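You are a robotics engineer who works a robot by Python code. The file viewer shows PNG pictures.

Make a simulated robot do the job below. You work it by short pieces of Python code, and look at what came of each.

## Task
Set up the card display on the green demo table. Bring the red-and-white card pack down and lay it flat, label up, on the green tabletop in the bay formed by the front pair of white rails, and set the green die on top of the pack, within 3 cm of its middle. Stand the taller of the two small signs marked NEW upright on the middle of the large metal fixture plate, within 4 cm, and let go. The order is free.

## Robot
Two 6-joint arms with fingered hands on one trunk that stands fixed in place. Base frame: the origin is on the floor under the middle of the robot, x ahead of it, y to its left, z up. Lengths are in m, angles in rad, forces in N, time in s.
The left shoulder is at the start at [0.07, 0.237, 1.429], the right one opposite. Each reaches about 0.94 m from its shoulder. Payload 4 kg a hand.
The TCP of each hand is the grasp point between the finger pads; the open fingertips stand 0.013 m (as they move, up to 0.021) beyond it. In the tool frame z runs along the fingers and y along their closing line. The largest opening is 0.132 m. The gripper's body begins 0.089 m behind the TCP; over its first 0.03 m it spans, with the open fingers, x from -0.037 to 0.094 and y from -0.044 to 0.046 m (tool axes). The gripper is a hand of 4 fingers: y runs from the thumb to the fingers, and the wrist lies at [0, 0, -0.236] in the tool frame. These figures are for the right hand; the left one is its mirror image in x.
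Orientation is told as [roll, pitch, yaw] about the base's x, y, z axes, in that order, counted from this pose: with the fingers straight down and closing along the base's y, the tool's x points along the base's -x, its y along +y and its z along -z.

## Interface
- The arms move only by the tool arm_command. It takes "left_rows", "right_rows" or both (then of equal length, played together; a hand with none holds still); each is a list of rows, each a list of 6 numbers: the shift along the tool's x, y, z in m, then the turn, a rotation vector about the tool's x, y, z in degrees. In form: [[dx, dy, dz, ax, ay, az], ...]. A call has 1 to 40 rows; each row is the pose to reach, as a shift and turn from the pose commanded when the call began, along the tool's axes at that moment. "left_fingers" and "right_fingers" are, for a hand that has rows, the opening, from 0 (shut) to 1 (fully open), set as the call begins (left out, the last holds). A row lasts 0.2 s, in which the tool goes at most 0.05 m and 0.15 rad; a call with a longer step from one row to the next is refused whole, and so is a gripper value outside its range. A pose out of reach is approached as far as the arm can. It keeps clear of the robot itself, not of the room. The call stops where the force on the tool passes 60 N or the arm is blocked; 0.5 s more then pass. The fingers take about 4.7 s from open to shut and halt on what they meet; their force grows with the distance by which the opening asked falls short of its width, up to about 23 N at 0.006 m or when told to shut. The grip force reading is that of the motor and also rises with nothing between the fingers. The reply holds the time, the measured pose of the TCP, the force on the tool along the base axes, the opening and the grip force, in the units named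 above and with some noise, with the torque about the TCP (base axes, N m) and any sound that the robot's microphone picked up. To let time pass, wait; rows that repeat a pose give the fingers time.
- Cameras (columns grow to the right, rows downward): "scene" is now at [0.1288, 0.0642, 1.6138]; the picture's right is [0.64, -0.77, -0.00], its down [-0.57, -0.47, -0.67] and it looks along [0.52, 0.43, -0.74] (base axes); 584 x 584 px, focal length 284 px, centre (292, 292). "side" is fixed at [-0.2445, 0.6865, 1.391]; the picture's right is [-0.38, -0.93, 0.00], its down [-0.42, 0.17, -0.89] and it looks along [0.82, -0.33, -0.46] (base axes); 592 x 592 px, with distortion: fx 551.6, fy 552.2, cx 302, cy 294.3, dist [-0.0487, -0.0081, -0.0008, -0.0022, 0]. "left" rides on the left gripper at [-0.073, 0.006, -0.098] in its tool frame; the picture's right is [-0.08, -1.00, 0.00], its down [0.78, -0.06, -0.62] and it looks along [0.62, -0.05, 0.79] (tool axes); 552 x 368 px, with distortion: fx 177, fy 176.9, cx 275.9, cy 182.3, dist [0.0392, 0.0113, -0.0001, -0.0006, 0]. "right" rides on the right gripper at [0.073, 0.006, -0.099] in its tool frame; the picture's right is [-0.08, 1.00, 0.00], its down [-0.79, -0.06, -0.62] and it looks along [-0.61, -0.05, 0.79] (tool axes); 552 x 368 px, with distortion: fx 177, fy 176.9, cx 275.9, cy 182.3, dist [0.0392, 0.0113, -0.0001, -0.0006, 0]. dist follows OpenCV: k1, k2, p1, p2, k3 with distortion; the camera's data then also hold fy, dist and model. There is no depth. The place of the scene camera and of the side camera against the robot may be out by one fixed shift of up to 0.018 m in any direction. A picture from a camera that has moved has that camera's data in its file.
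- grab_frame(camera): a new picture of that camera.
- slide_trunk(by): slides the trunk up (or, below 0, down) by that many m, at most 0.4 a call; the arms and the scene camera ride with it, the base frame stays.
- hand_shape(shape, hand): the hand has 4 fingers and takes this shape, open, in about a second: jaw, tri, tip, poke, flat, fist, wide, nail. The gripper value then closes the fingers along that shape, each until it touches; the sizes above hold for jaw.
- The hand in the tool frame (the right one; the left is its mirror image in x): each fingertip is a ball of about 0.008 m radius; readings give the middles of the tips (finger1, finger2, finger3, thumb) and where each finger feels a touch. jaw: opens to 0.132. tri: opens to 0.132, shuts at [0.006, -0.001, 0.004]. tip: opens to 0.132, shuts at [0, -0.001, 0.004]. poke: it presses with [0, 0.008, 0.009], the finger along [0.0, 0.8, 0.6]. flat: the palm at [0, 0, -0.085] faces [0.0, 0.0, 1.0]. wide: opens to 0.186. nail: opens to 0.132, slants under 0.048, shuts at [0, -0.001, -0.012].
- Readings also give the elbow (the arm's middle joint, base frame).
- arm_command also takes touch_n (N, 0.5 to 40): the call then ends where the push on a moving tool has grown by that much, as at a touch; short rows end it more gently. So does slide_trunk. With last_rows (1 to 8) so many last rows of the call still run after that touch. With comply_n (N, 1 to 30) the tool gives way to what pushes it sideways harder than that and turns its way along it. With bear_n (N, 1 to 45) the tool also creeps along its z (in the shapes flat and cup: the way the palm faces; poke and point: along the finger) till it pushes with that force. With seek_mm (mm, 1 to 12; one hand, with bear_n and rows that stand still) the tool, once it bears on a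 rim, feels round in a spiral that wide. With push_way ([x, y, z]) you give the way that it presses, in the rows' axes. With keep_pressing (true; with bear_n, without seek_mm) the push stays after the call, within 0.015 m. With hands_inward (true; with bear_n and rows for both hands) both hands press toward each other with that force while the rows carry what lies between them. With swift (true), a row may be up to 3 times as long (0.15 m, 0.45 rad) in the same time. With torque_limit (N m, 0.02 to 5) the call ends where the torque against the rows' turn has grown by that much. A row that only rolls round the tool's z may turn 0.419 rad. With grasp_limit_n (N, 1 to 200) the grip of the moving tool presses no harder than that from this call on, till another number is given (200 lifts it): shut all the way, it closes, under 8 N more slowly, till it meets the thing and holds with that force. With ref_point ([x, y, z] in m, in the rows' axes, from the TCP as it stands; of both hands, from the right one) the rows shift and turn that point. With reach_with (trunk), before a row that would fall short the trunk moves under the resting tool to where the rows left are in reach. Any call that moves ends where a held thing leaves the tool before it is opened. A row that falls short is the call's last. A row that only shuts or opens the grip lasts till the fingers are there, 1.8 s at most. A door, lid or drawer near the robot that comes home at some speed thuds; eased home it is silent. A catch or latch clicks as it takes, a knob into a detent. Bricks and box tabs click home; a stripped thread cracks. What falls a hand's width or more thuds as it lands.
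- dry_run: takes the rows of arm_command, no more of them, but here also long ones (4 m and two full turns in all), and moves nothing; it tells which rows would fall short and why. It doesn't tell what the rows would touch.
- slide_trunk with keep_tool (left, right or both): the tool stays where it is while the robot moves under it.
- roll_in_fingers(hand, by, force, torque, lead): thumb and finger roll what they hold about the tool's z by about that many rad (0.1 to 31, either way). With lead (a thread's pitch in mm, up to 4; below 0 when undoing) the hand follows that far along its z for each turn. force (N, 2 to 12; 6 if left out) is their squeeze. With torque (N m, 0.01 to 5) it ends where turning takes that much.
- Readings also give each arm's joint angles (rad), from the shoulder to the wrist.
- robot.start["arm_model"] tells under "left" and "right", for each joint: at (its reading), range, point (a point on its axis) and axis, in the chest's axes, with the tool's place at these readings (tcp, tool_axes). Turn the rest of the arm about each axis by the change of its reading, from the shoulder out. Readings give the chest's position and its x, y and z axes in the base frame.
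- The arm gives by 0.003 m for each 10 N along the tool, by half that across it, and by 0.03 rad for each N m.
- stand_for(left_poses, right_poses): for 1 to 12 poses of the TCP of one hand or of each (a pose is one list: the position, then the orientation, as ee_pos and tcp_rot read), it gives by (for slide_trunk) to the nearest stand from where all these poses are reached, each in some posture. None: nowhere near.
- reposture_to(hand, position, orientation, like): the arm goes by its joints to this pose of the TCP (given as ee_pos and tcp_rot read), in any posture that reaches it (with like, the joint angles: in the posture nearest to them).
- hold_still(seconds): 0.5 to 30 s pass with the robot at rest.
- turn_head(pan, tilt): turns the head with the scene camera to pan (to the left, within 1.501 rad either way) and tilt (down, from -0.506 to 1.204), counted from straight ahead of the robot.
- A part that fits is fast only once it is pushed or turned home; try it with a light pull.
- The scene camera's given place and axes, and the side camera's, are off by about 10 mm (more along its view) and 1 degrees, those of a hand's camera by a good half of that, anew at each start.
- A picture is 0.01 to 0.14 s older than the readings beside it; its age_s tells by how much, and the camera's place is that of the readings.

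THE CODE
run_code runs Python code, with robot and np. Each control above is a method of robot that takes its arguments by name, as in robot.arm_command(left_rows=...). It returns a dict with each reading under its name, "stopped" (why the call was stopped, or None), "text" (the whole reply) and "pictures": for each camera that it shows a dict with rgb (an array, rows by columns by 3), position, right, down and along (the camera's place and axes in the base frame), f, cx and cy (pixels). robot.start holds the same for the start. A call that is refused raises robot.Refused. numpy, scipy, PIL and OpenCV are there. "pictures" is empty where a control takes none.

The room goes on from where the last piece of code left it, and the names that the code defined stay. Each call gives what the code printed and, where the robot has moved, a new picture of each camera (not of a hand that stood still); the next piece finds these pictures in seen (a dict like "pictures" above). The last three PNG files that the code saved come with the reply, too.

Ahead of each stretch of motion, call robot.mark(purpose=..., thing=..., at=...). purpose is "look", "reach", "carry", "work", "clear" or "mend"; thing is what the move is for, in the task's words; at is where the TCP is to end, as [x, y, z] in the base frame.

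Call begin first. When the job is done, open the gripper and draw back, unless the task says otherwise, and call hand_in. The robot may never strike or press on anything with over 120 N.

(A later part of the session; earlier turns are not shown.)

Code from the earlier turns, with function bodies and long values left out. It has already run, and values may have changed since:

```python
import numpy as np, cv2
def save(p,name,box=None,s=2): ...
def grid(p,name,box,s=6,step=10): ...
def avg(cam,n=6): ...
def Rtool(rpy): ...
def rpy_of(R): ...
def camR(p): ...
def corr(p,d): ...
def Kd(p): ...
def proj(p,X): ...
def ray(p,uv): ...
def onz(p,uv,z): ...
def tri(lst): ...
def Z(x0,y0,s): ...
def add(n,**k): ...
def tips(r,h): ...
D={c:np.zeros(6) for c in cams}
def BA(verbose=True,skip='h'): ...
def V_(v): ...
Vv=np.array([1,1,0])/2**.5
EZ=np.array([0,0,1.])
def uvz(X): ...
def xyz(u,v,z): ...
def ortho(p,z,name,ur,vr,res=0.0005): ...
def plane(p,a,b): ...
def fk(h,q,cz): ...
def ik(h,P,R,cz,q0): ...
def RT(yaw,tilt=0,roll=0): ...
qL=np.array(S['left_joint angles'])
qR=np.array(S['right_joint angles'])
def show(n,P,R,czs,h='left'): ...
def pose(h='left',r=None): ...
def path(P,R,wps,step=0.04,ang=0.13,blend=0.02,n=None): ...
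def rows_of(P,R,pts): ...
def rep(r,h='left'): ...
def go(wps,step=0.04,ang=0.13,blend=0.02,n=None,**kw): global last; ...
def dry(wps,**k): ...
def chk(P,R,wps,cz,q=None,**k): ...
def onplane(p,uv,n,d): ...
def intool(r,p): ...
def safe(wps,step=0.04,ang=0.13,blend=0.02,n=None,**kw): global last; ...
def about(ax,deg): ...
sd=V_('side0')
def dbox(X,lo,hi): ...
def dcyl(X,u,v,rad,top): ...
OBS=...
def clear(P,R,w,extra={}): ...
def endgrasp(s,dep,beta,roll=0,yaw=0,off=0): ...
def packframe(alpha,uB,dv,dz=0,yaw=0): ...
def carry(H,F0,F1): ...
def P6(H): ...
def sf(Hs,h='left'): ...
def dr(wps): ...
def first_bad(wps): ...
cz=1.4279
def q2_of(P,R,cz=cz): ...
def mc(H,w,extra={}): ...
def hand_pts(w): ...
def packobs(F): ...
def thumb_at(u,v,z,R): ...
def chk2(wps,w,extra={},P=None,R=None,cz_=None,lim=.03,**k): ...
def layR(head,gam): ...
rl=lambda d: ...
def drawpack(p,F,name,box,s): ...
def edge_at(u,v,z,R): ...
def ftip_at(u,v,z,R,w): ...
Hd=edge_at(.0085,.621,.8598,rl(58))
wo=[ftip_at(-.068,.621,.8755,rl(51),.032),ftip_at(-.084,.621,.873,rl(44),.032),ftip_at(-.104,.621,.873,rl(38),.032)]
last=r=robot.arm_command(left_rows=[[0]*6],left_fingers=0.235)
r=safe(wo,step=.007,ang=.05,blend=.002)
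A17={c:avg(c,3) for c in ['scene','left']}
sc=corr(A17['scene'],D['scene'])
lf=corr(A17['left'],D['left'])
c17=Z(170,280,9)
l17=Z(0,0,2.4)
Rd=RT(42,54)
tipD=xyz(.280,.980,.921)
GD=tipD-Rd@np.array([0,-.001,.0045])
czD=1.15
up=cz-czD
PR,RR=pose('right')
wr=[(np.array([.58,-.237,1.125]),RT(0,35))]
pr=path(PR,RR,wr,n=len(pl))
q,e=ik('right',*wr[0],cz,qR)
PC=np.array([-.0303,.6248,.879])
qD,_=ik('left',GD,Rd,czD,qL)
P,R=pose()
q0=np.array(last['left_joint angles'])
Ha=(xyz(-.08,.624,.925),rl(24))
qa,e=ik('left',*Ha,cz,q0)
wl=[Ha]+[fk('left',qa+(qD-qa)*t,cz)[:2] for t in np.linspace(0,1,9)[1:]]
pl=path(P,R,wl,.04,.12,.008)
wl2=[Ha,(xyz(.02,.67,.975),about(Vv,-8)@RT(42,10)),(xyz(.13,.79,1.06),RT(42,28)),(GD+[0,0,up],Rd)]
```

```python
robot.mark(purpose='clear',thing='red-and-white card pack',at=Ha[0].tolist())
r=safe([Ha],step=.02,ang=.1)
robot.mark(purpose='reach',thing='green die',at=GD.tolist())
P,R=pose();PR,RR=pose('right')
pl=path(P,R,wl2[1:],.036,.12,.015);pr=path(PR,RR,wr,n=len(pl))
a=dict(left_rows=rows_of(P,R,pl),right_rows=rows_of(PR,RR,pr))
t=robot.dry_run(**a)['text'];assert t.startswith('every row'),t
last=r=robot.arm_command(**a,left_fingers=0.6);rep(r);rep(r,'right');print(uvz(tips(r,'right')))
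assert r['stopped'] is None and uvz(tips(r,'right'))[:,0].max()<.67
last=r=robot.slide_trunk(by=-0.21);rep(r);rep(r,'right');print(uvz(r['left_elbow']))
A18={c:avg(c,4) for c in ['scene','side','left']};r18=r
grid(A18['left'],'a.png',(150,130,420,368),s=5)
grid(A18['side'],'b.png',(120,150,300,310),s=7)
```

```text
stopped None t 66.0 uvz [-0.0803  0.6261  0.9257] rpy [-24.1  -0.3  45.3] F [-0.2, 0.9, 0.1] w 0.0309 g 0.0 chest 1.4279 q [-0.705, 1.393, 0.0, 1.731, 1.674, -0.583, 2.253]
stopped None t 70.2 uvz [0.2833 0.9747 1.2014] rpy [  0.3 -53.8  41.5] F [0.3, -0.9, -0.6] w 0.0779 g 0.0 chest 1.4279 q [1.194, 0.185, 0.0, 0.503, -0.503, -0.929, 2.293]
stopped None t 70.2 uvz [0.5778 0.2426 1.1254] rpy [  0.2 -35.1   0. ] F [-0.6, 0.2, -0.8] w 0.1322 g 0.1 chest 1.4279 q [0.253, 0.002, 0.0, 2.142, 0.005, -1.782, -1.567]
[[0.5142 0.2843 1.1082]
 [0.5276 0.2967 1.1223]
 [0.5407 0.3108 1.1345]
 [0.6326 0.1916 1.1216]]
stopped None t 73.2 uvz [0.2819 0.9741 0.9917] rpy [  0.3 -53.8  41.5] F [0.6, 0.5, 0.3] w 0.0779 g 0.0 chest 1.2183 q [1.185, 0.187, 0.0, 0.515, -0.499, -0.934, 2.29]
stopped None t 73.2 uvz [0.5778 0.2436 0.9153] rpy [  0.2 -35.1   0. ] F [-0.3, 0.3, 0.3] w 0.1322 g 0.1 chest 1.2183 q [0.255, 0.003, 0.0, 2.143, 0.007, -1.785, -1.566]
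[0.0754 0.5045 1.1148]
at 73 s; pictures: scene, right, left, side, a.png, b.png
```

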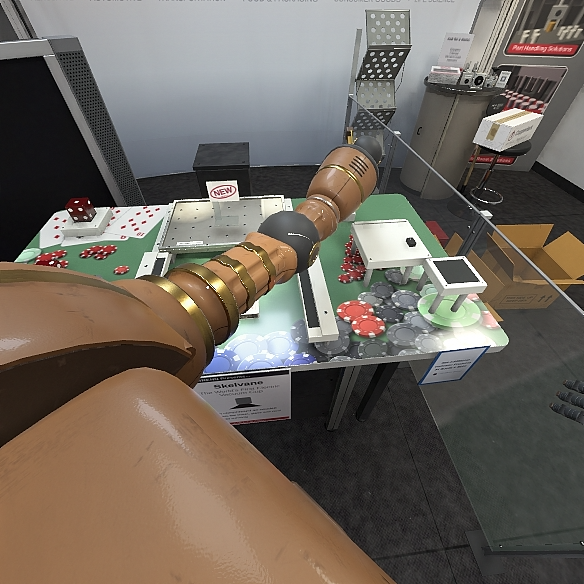

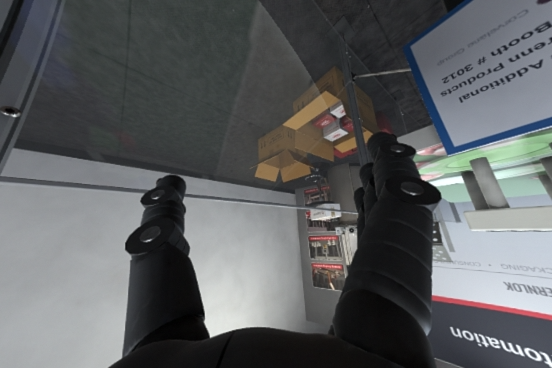

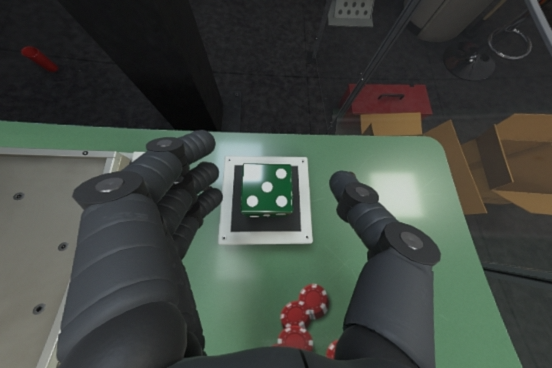

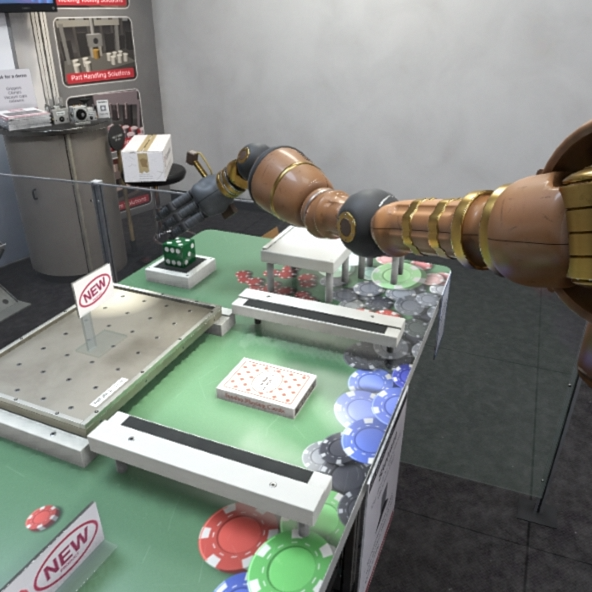

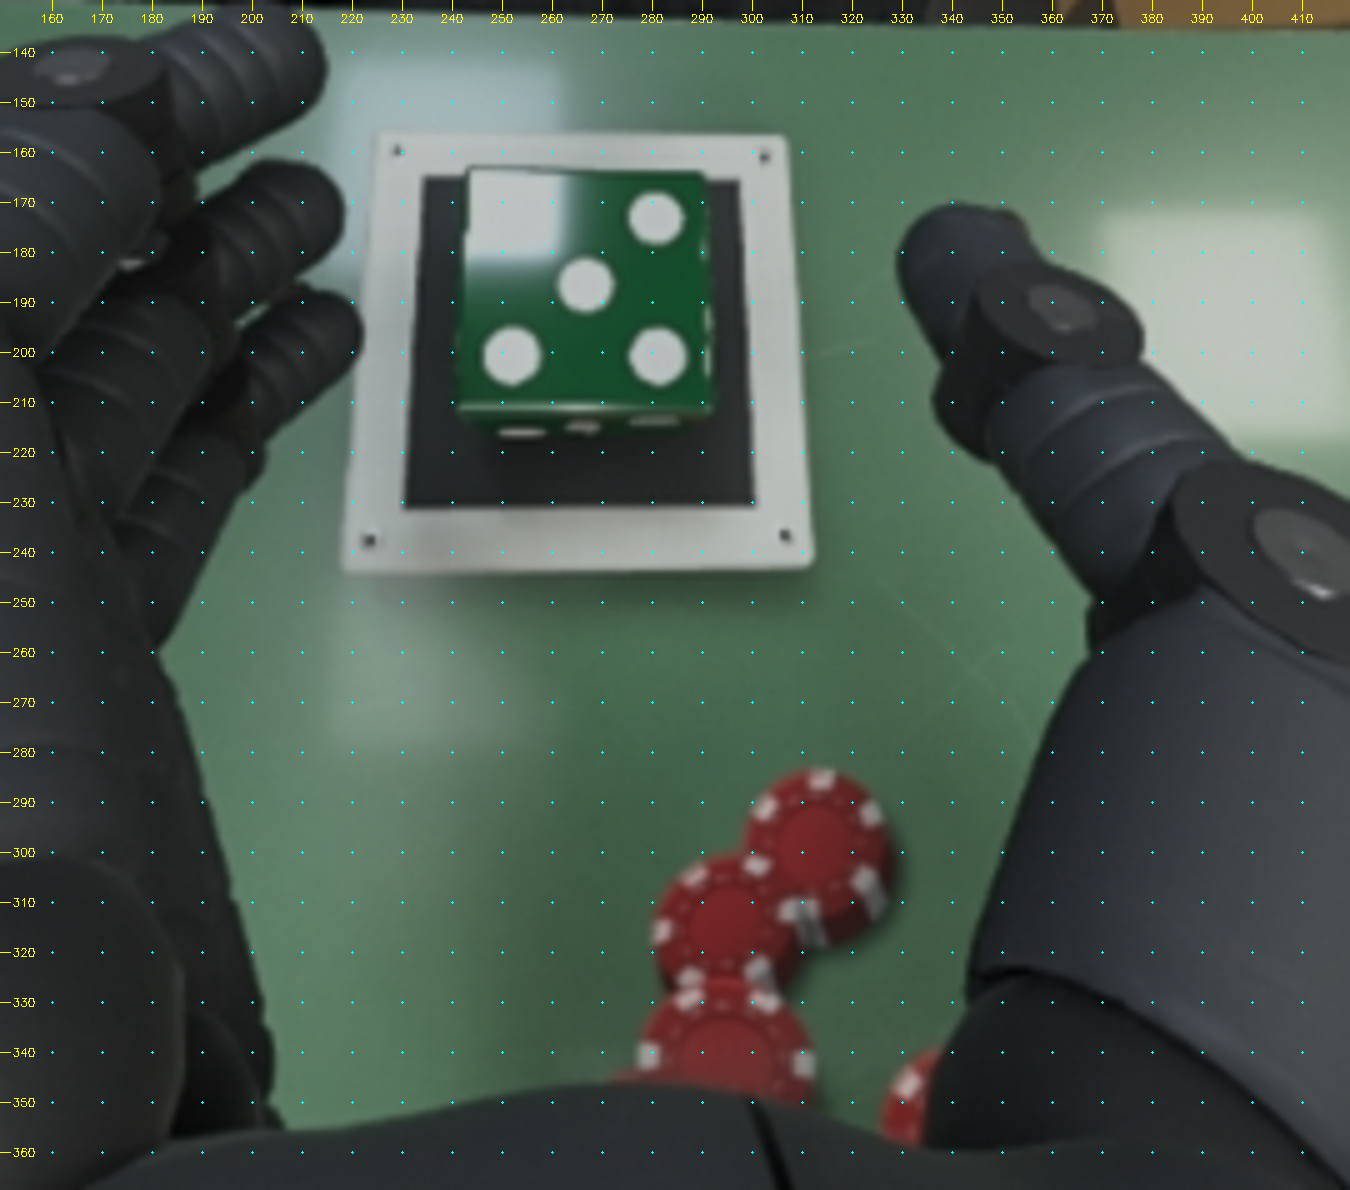

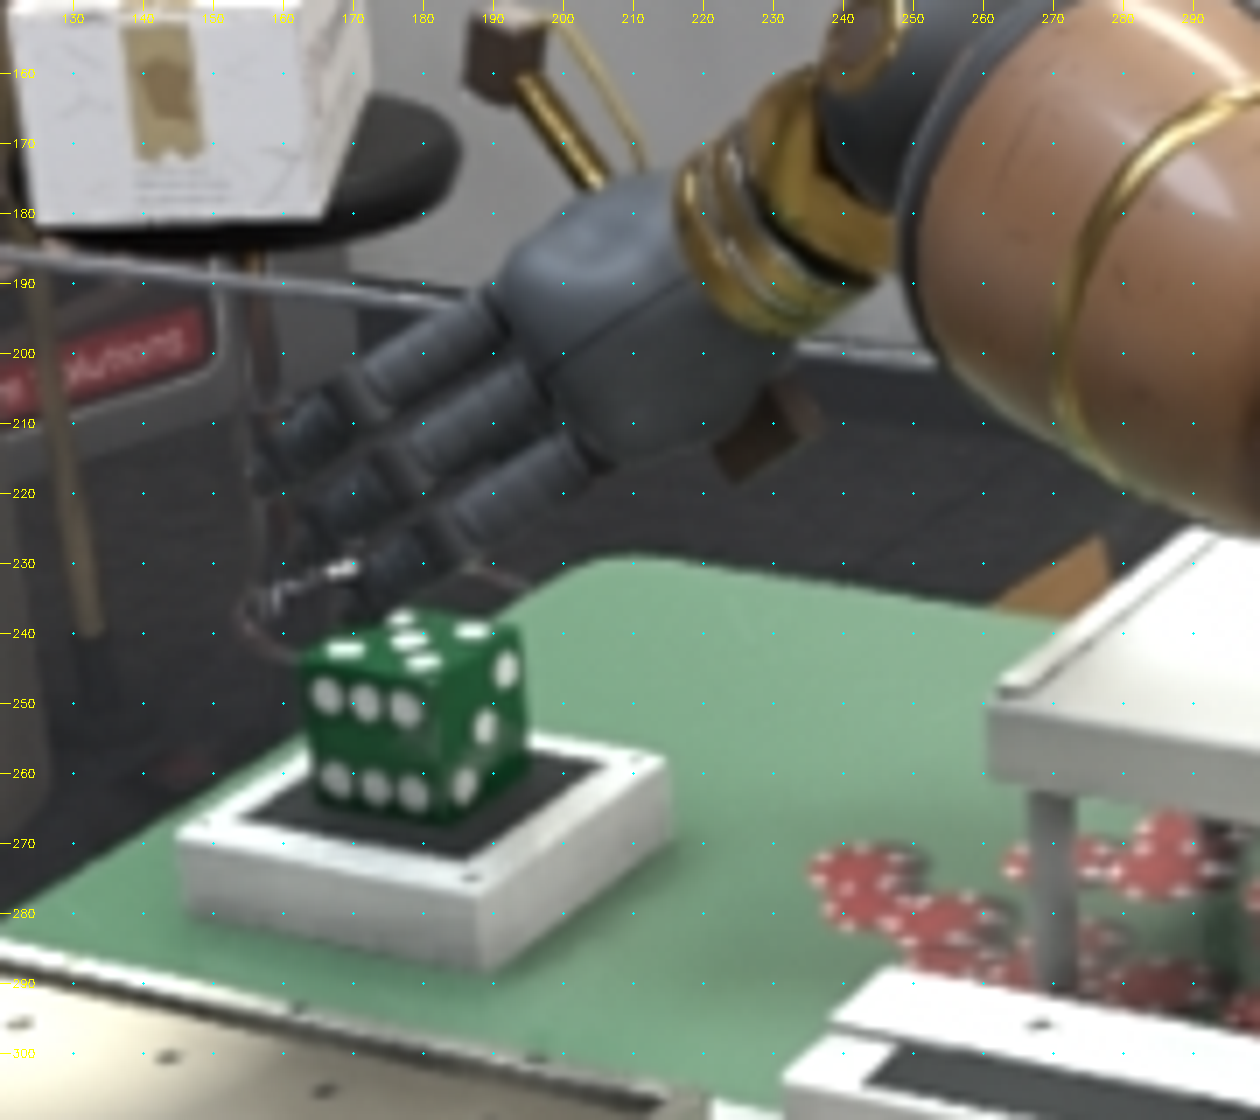

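```python
l18=Z(150,130,5);s18=Z(120,150,7);lf=corr(A18['left'],D['left'])
for nm,a,b in [('top',(585,284),(409,639)),('P3',(658,356),(472,630)),('P4',(512,356),(423,662)),('matFL',(423,176),(238,817)),('matNL',(404,509),(463,860)),('matNR',(757,505),(607,762)),('scrNL',(370,541),(472,877))]:
    X=tri([(lf,l18(*a)),(sd,s18(*b))]);print(nm,uvz(X),proj(lf,X)[0]-l18(*a))
print([uvz(onz(lf,l18(*a),.941)) for a in [(466,166),(705,171),(713,411),(456,410)]])
print(uvz(tips(r18,'left')))
```

```text
top [0.2786 0.983  0.943 ] [-0.1274 -0.2208]
P3 [0.2926 0.969  0.943 ] [-0.2191 -0.3414]
P4 [0.2649 0.9689 0.9426] [-0.1192 -0.2027]
matFL [0.2371 1.0242 0.8929] [-0.0468 -0.0918]
matNL [0.2372 0.9418 0.8926] [-0.224  -0.3796]
matNR [0.3205 0.9419 0.8919] [-0.2266 -0.2987]
scrNL [0.23   0.9345 0.8914] [-0.0565 -0.097 ]
[array([0.2545, 1.0078, 0.941 ]), array([0.3033, 1.0076, 0.941 ]), array([0.3033, 0.9585, 0.941 ]), array([0.2548, 0.9587, 0.941 ])]
[[0.2358 0.9933 1.0071]
 [0.2339 0.9814 0.9878]
 [0.2339 0.9679 0.9705]
 [0.3304 0.9744 0.9893]]
at 73 s; pictures: none, as the robot has not moved
```

```python
GD=xyz(.278,.977,.9237)
robot.mark(purpose='reach',thing='green die',at=GD.tolist())
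last=r=robot.slide_trunk(by=-0.057);rep(r)
r=safe([(GD,RT(42.3,54))],n=4,left_fingers=0.5);print(uvz(tips(r,'left')))
assert r['stopped'] is None and np.linalg.norm(r['left_contact_force'])<3
last=r=robot.arm_command(left_rows=[[0]*6],left_fingers=0.0,grasp_limit_n=16);rep(r);print(r['left_fingertips'],r.get('left_touch'),r.get('left_mean force'));print(uvz(tips(r,'left')))
A19={c:avg(c,3) for c in ['side','left']};r19=r
grid(A19['left'],'a.png',(140,70,420,320),s=5)
grid(A19['side'],'b.png',(130,190,250,300),s=9)
```

```text
stopped None t 74.5 uvz [0.283  0.9726 0.9339] rpy [  0.1 -53.9  41.7] F [-1.0, 0.0, -0.3] w 0.0779 g 0.0 chest 1.1607 q [1.183, 0.187, 0.0, 0.522, -0.497, -0.935, 2.29]
stopped None t 75.7 uvz [0.2795 0.9773 0.9246] rpy [  0.1 -53.9  42.3] F [0.4, 0.6, 1.1] w 0.0649 g 0.0 chest 1.1607 q [1.204, 0.19, 0.0, 0.45, -0.52, -0.894, 2.325]
[[0.2391 0.9967 0.9402]
 [0.239  0.9845 0.9211]
 [0.2384 0.969  0.9028]
 [0.3216 0.9784 0.9222]]
stopped None t 77.2 uvz [0.2793 0.9775 0.9243] rpy [  0.2 -53.9  42.2] F [0.2, -0.3, 0.1] w 0.0455 g 16.3 chest 1.1607 q [1.204, 0.19, 0.0, 0.449, -0.522, -0.892, 2.325]
[[-0.0223, 0.0315, 0.0048], [-0.0006, 0.0309, 0.0049], [0.0227, 0.0299, 0.0049], [-0.0007, -0.0316, 0.0033]] [[-0.023, 0.0251, 0.0052], [-0.0003, 0.0243, 0.005], [0.023, 0.0244, 0.0045], [0.0001, -0.025, 0.0028]] [-0.14, 0.43, -0.06]
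[[0.2486 0.996  0.9395]
 [0.2486 0.9832 0.9219]
 [0.249  0.9695 0.9031]
 [0.311  0.9791 0.9229]]
at 77 s; pictures: scene, right, left, side, a.png, b.png
```

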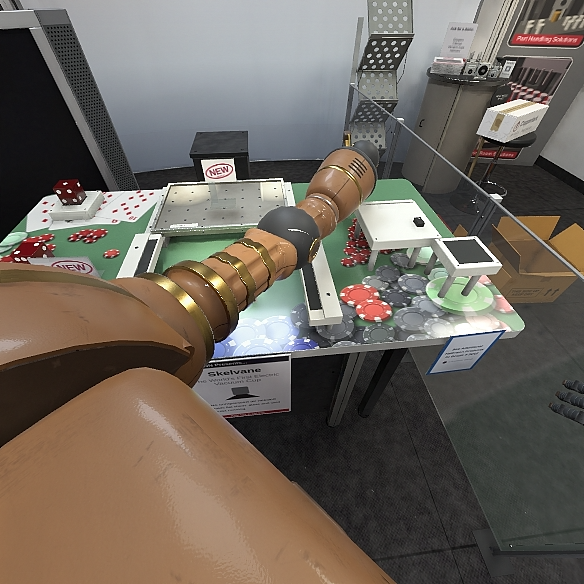

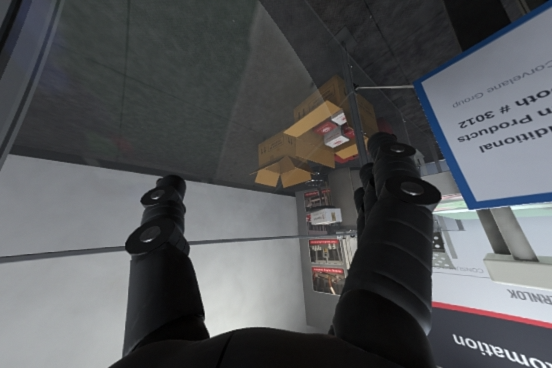

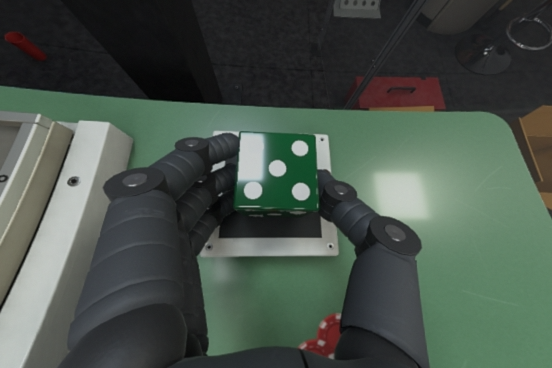

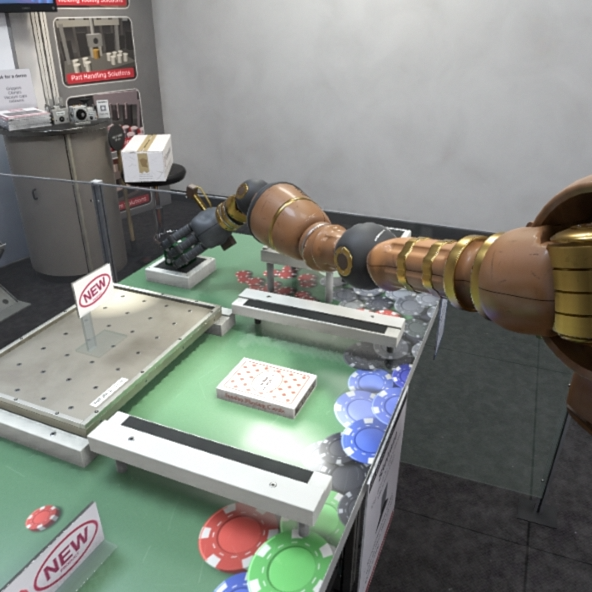

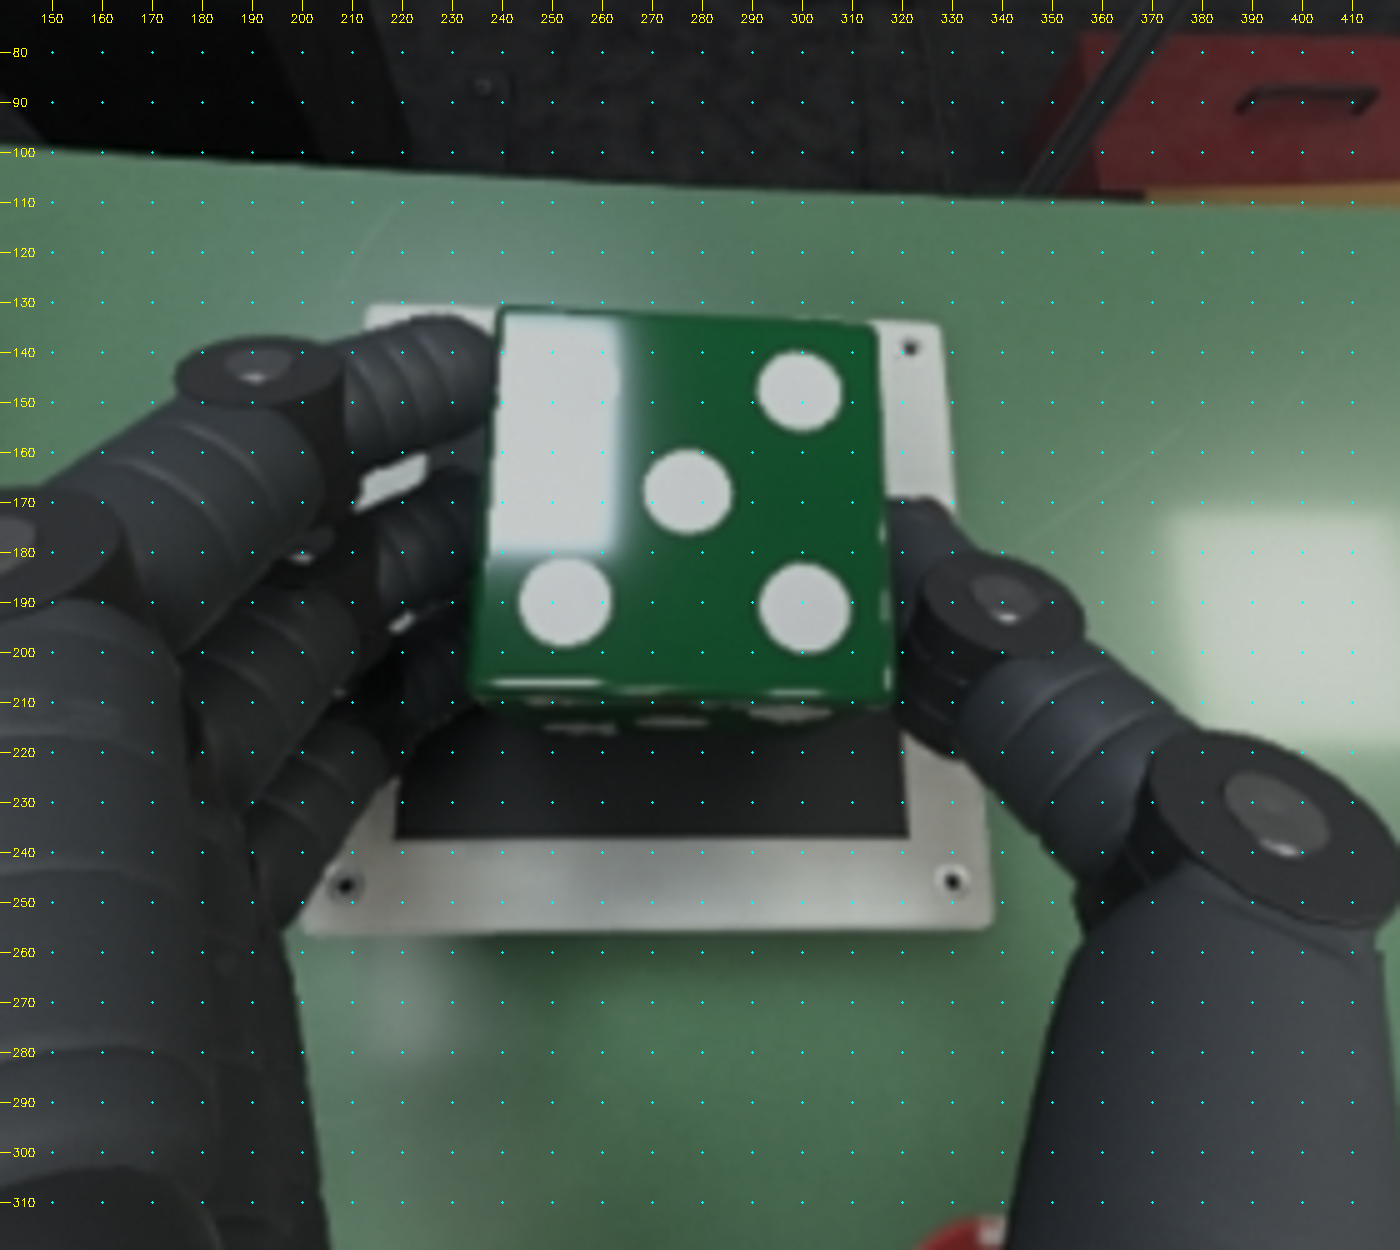

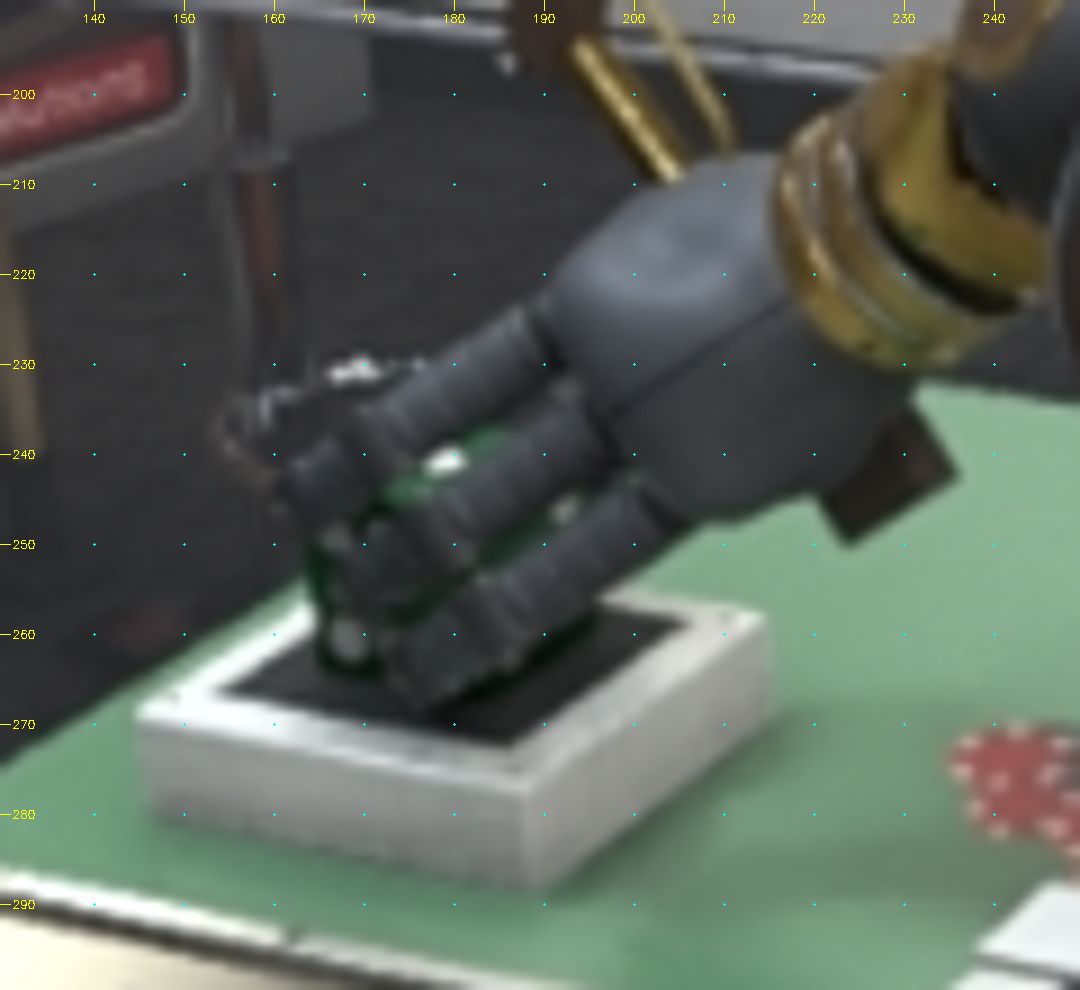

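```python
l19=Z(140,70,5);lf=corr(A19['left'],D['left']);P,R=pose()
dc=onz(lf,l19(688,491),.9428);dieB=R.T@(dc-[0,0,.050]-P);print(uvz(dc),dieB)
Rdie=R.copy();Rpl=about(EZ,2)@Rdie
PD=xyz(*PC)-Rpl@dieB;print(uvz(PD))
robot.mark(purpose='carry',thing='green die',at=PD.tolist())
last=r=robot.slide_trunk(by=0.03);rep(r);print(r['left_fingertips'],r.get('left_touch'))
A20=avg('left',3)
save(np.hstack([A19['left']['rgb'][100:260,190:360],A20['rgb'][100:260,190:360]]),'a.png',s=4)
```

```text
[0.2808 0.9815 0.9428] [ 0.0231 -0.0014  0.0218]
[-0.0317  0.6208  0.9105]
stopped None t 78.3 uvz [0.2791 0.9777 0.9527] rpy [  0.2 -53.9  42.2] F [0.0, 0.1, -2.2] w 0.0454 g 16.4 chest 1.1926 q [1.199, 0.192, 0.0, 0.454, -0.518, -0.894, 2.323]
[[-0.0223, 0.0315, 0.0048], [-0.0002, 0.0291, 0.0053], [0.0227, 0.0299, 0.0049], [-0.0007, -0.0316, 0.0033]] [[-0.0232, 0.0249, 0.0051], [-0.0003, 0.0245, 0.0047], [0.0235, 0.0237, 0.0048], [-0.0003, -0.0252, 0.0028]]
at 78 s; pictures: scene, right, left, side, a.png
```

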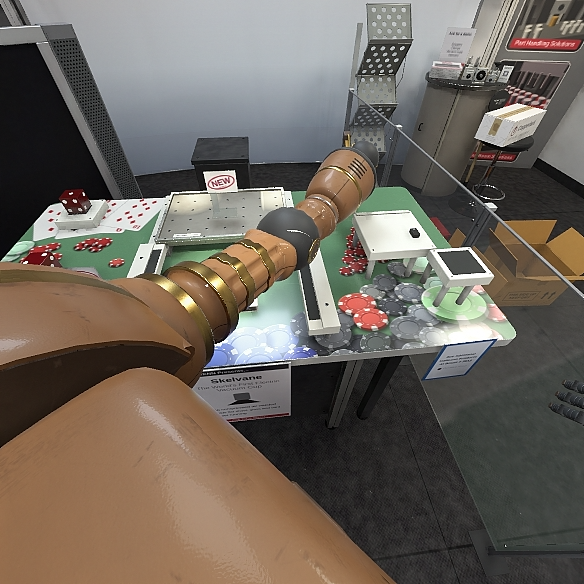

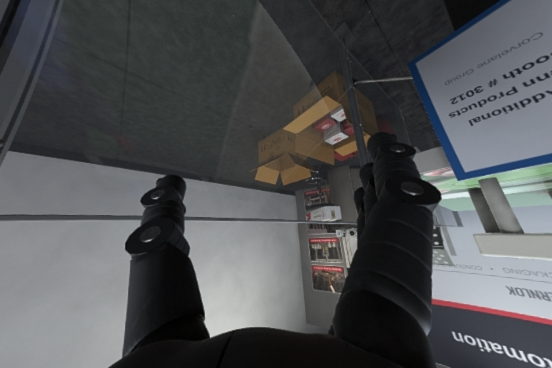

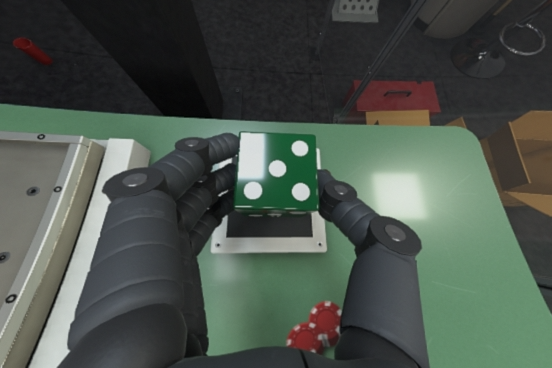

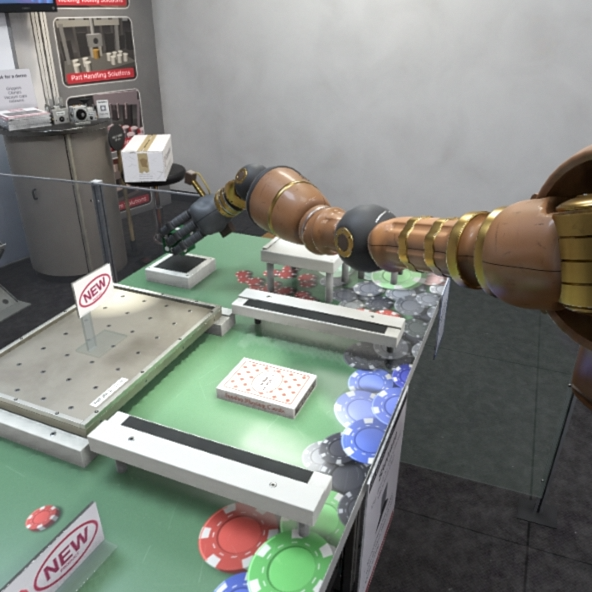

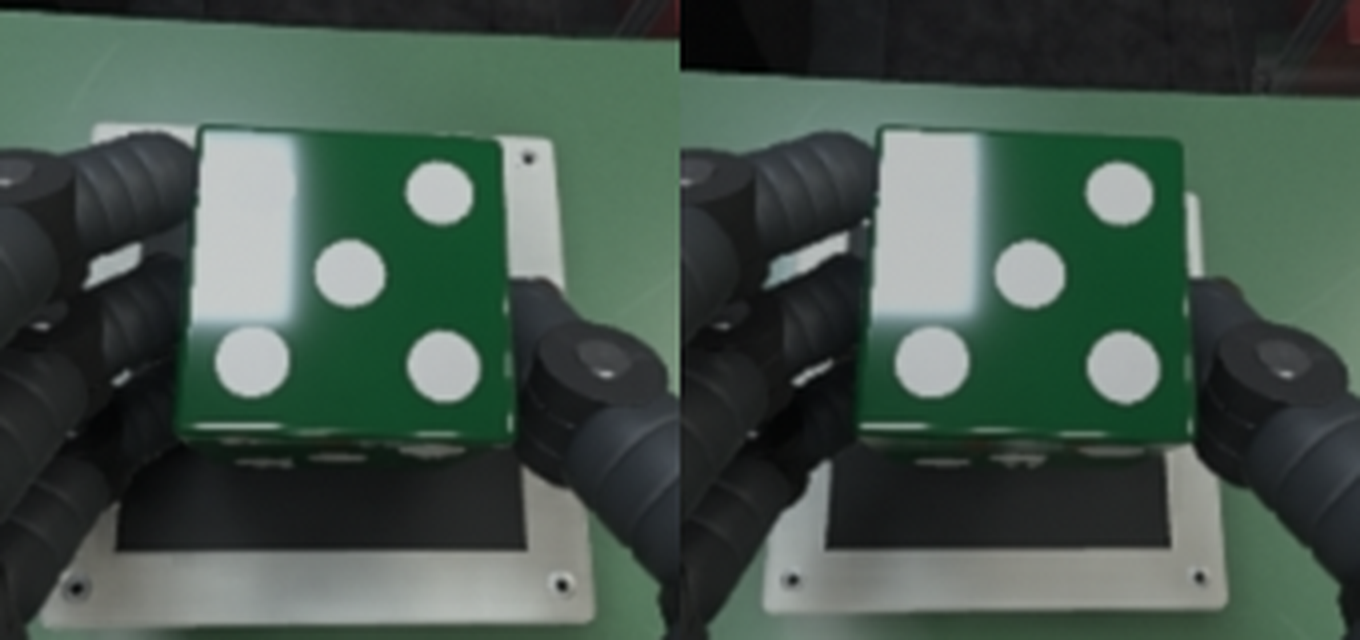

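```python
del OBS['die']
robot.mark(purpose='carry',thing='green die',at=PD.tolist())
last=r=robot.slide_trunk(by=0.175);rep(r);assert r['stopped'] is None and r['left_grasp_force']>10
wd=[(xyz(.12,.78,1.035),about(EZ,-3)@Rdie),(PD+xyz(.008,.008,.05),Rdie),(PD+[0,0,.015],Rpl)]
chk2(wd,.046,step=.05,lim=.04)
r=safe(wd,step=.028,blend=.012)
A21={c:avg(c,3) for c in ['scene','side','left']};r21=r
grid(A21['left'],'a.png',(140,60,420,320),s=5)
```

```text
stopped None t 81.1 uvz [0.2792 0.9784 1.1265] rpy [  0.1 -53.9  42.2] F [0.8, -1.2, 0.0] w 0.0454 g 16.2 chest 1.3656 q [1.197, 0.192, 0.0, 0.461, -0.517, -0.897, 2.321]
[0.27  0.967 1.121] 0.0000 [ 1.09  0.2   0.66 -0.47 -0.97  2.27] elb [0.06 0.5  1.23] {}
[0.251 0.943 1.11 ] 0.0000 [ 0.93  0.21  0.93 -0.41 -1.08  2.22] elb [0.04 0.48 1.18] {}
[0.223 0.908 1.094] 0.0000 [ 0.75  0.24  1.2  -0.35 -1.18  2.2 ] elb [0.01 0.46 1.13] {}
[0.194 0.873 1.078] 0.0000 [ 0.59  0.27  1.42 -0.31 -1.25  2.2 ] elb [-0.03  0.44  1.1 ] {}
[0.166 0.837 1.061] 0.0000 [ 0.45  0.31  1.6  -0.27 -1.29  2.22] elb [-0.07  0.42  1.07] {}
[0.138 0.802 1.045] 0.0000 [ 0.3   0.35  1.76 -0.24 -1.32  2.26] elb [-0.11  0.4   1.05] {}
[0.108 0.768 1.029] 0.0000 [ 0.16  0.39  1.89 -0.22 -1.34  2.32] elb [-0.16  0.37  1.04] {}
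[0.077 0.735 1.013] 0.0000 [ 0.02  0.44  2.   -0.22 -1.34  2.4 ] elb [-0.2   0.35  1.04] {}
[0.046 0.702 0.997] 0.0000 [-0.13  0.5   2.1  -0.23 -1.33  2.5 ] elb [-0.25  0.33  1.05] {}
[0.015 0.669 0.98 ] 0.0000 [-0.29  0.56  2.18 -0.26 -1.31  2.62] elb [-0.29  0.31  1.06] {}
[-0.015  0.638  0.962] 0.0000 [-0.44  0.59  2.24 -0.31 -1.28  2.74] elb [-0.33  0.29  1.08] {}
[-0.028  0.625  0.94 ] 0.0000 [-0.49  0.55  2.21 -0.38 -1.23  2.77] elb [-0.33  0.27  1.08] {'packflat': (0.0312, 'f3_0')}
[-0.032  0.621  0.925] 0.0000 [-0.5   0.51  2.18 -0.42 -1.2   2.78] elb [-0.33  0.25  1.08] {'table': (0.036, 'f3_0'), 'packflat': (0.017, 'f3_0')}
stopped None t 85.6 uvz [-0.0332  0.6216  0.9251] rpy [  0.2 -54.1  44.2] F [-0.4, -0.4, -1.2] w 0.0453 g 15.9 chest 1.3659 q [-0.503, 0.51, 0.0, 2.182, -0.422, -1.19, 2.784]
left_touch [[-0.0223, 0.0251, 0.0049], [-0.0004, 0.0251, 0.0046], [0.0231, 0.0239, 0.0052], [-0.0001, -0.0248, 0.0038]]
at 86 s; pictures: scene, right, left, side, a.png
```

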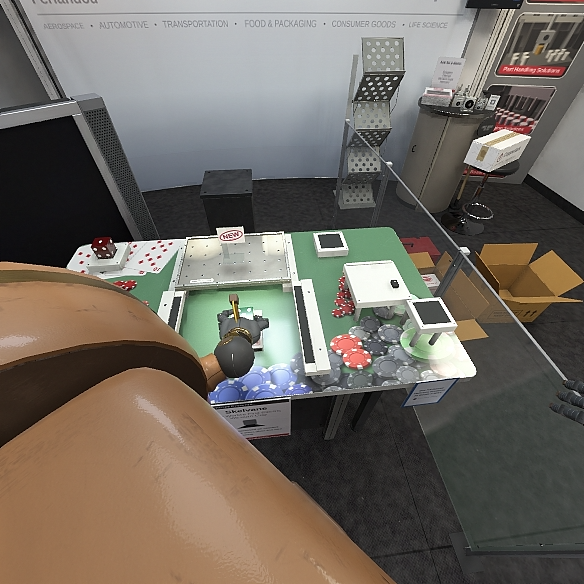

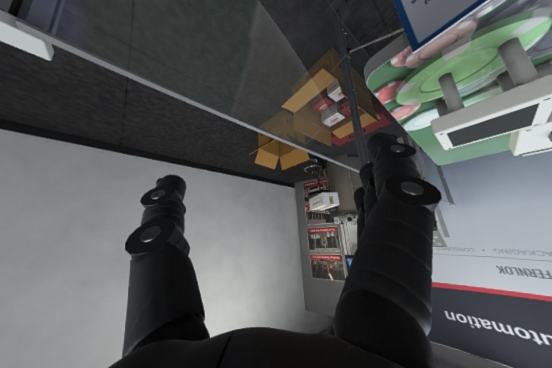

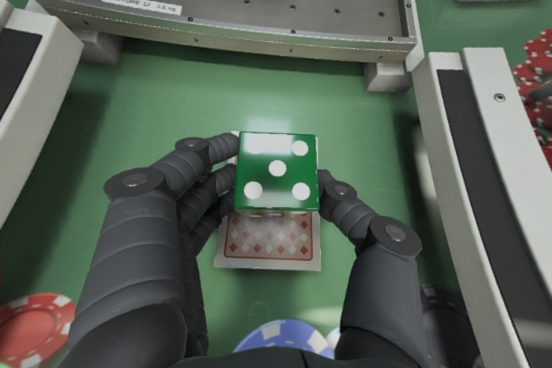

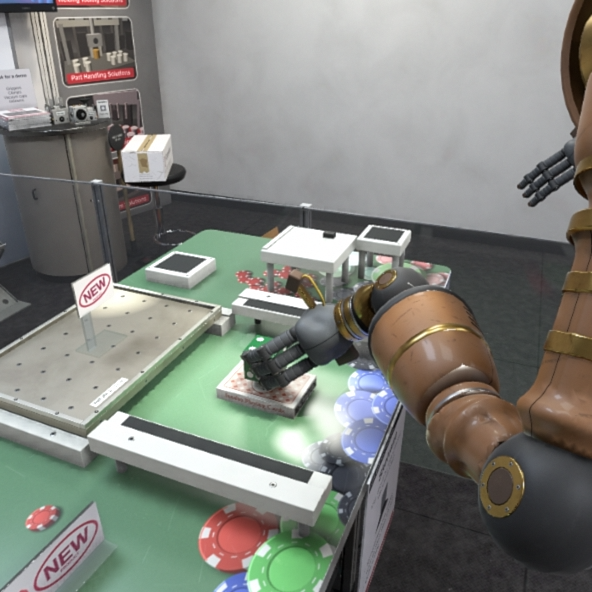

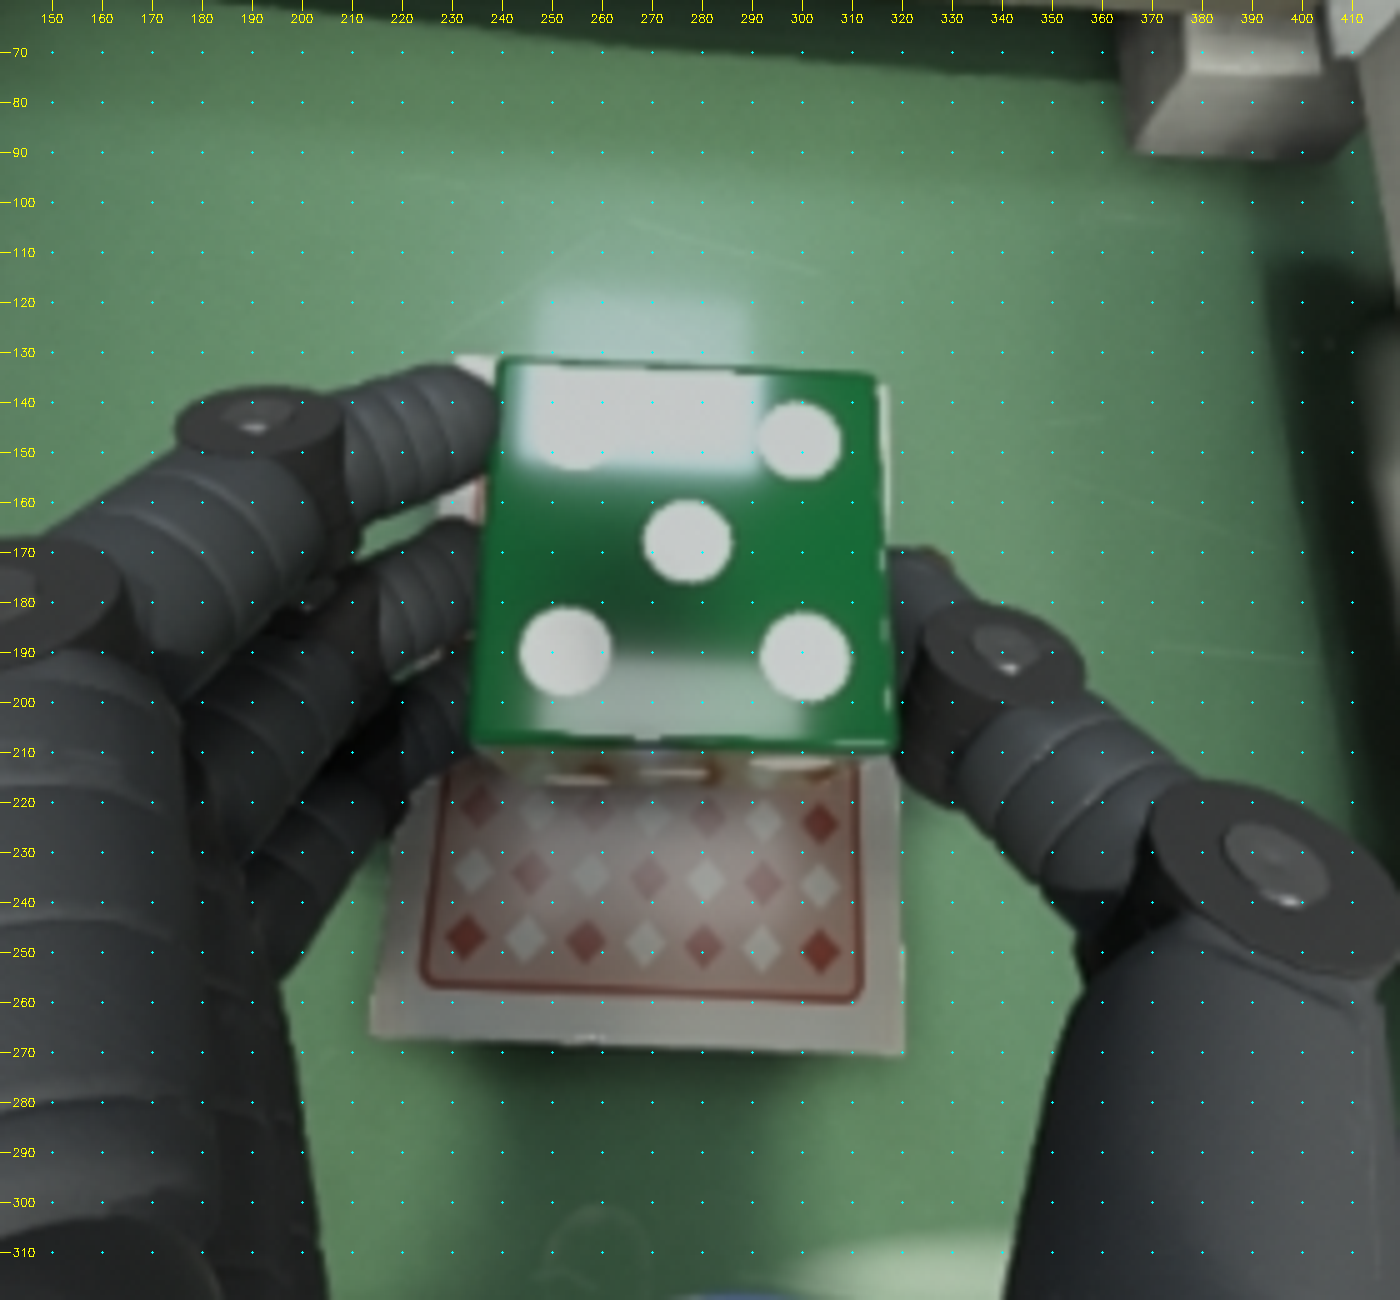

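```python
l21=Z(140,60,5);lf=corr(A21['left'],D['left']);P,R=pose()
c=[onz(lf,l21(*a),.879) for a in [(454,354),(368,1034),(905,1056)]];pc=(c[0]+c[2])/2;print([uvz(a) for a in c],uvz(pc),uvz(P+R@dieB))
PD=pc-R@dieB
robot.mark(purpose='carry',thing='green die',at=PD.tolist())
r=safe([(PD+[0,0,.006],R),(PD-[0,0,.002],R)],step=.003,blend=.001,touch_n=2.0)
P,R=pose();print(uvz(P+R@dieB))
p=avg('side',3);grid(p,'b.png',(205,315,335,425),s=9)
```

```text
[array([-0.0765,  0.6875,  0.879 ]), array([-0.0764,  0.5599,  0.879 ]), array([0.0131, 0.5588, 0.879 ])] [-0.0317  0.6231  0.879 ] [-0.0318  0.6258  0.8936]
stopped stopped in row 8 (left hand): the force on the tool changed by as much as was asked; the commanded pose now lies on the row's line, as far along as the tool got t 87.7 uvz [-0.0328  0.6193  0.9118] rpy [  0.1 -54.1  44.2] F [0.0, -0.2, -1.1] w 0.0455 g 16.1 chest 1.3658 q [-0.504, 0.473, 0.0, 2.152, -0.45, -1.154, 2.779]
left_touch [[-0.0238, 0.0246, 0.0044], [-0.0001, 0.025, 0.0047], [0.0236, 0.024, 0.005], [0.0001, -0.0248, 0.0032]]
[-0.0314  0.6234  0.8803]
at 88 s; pictures: scene, left, side, b.png
```

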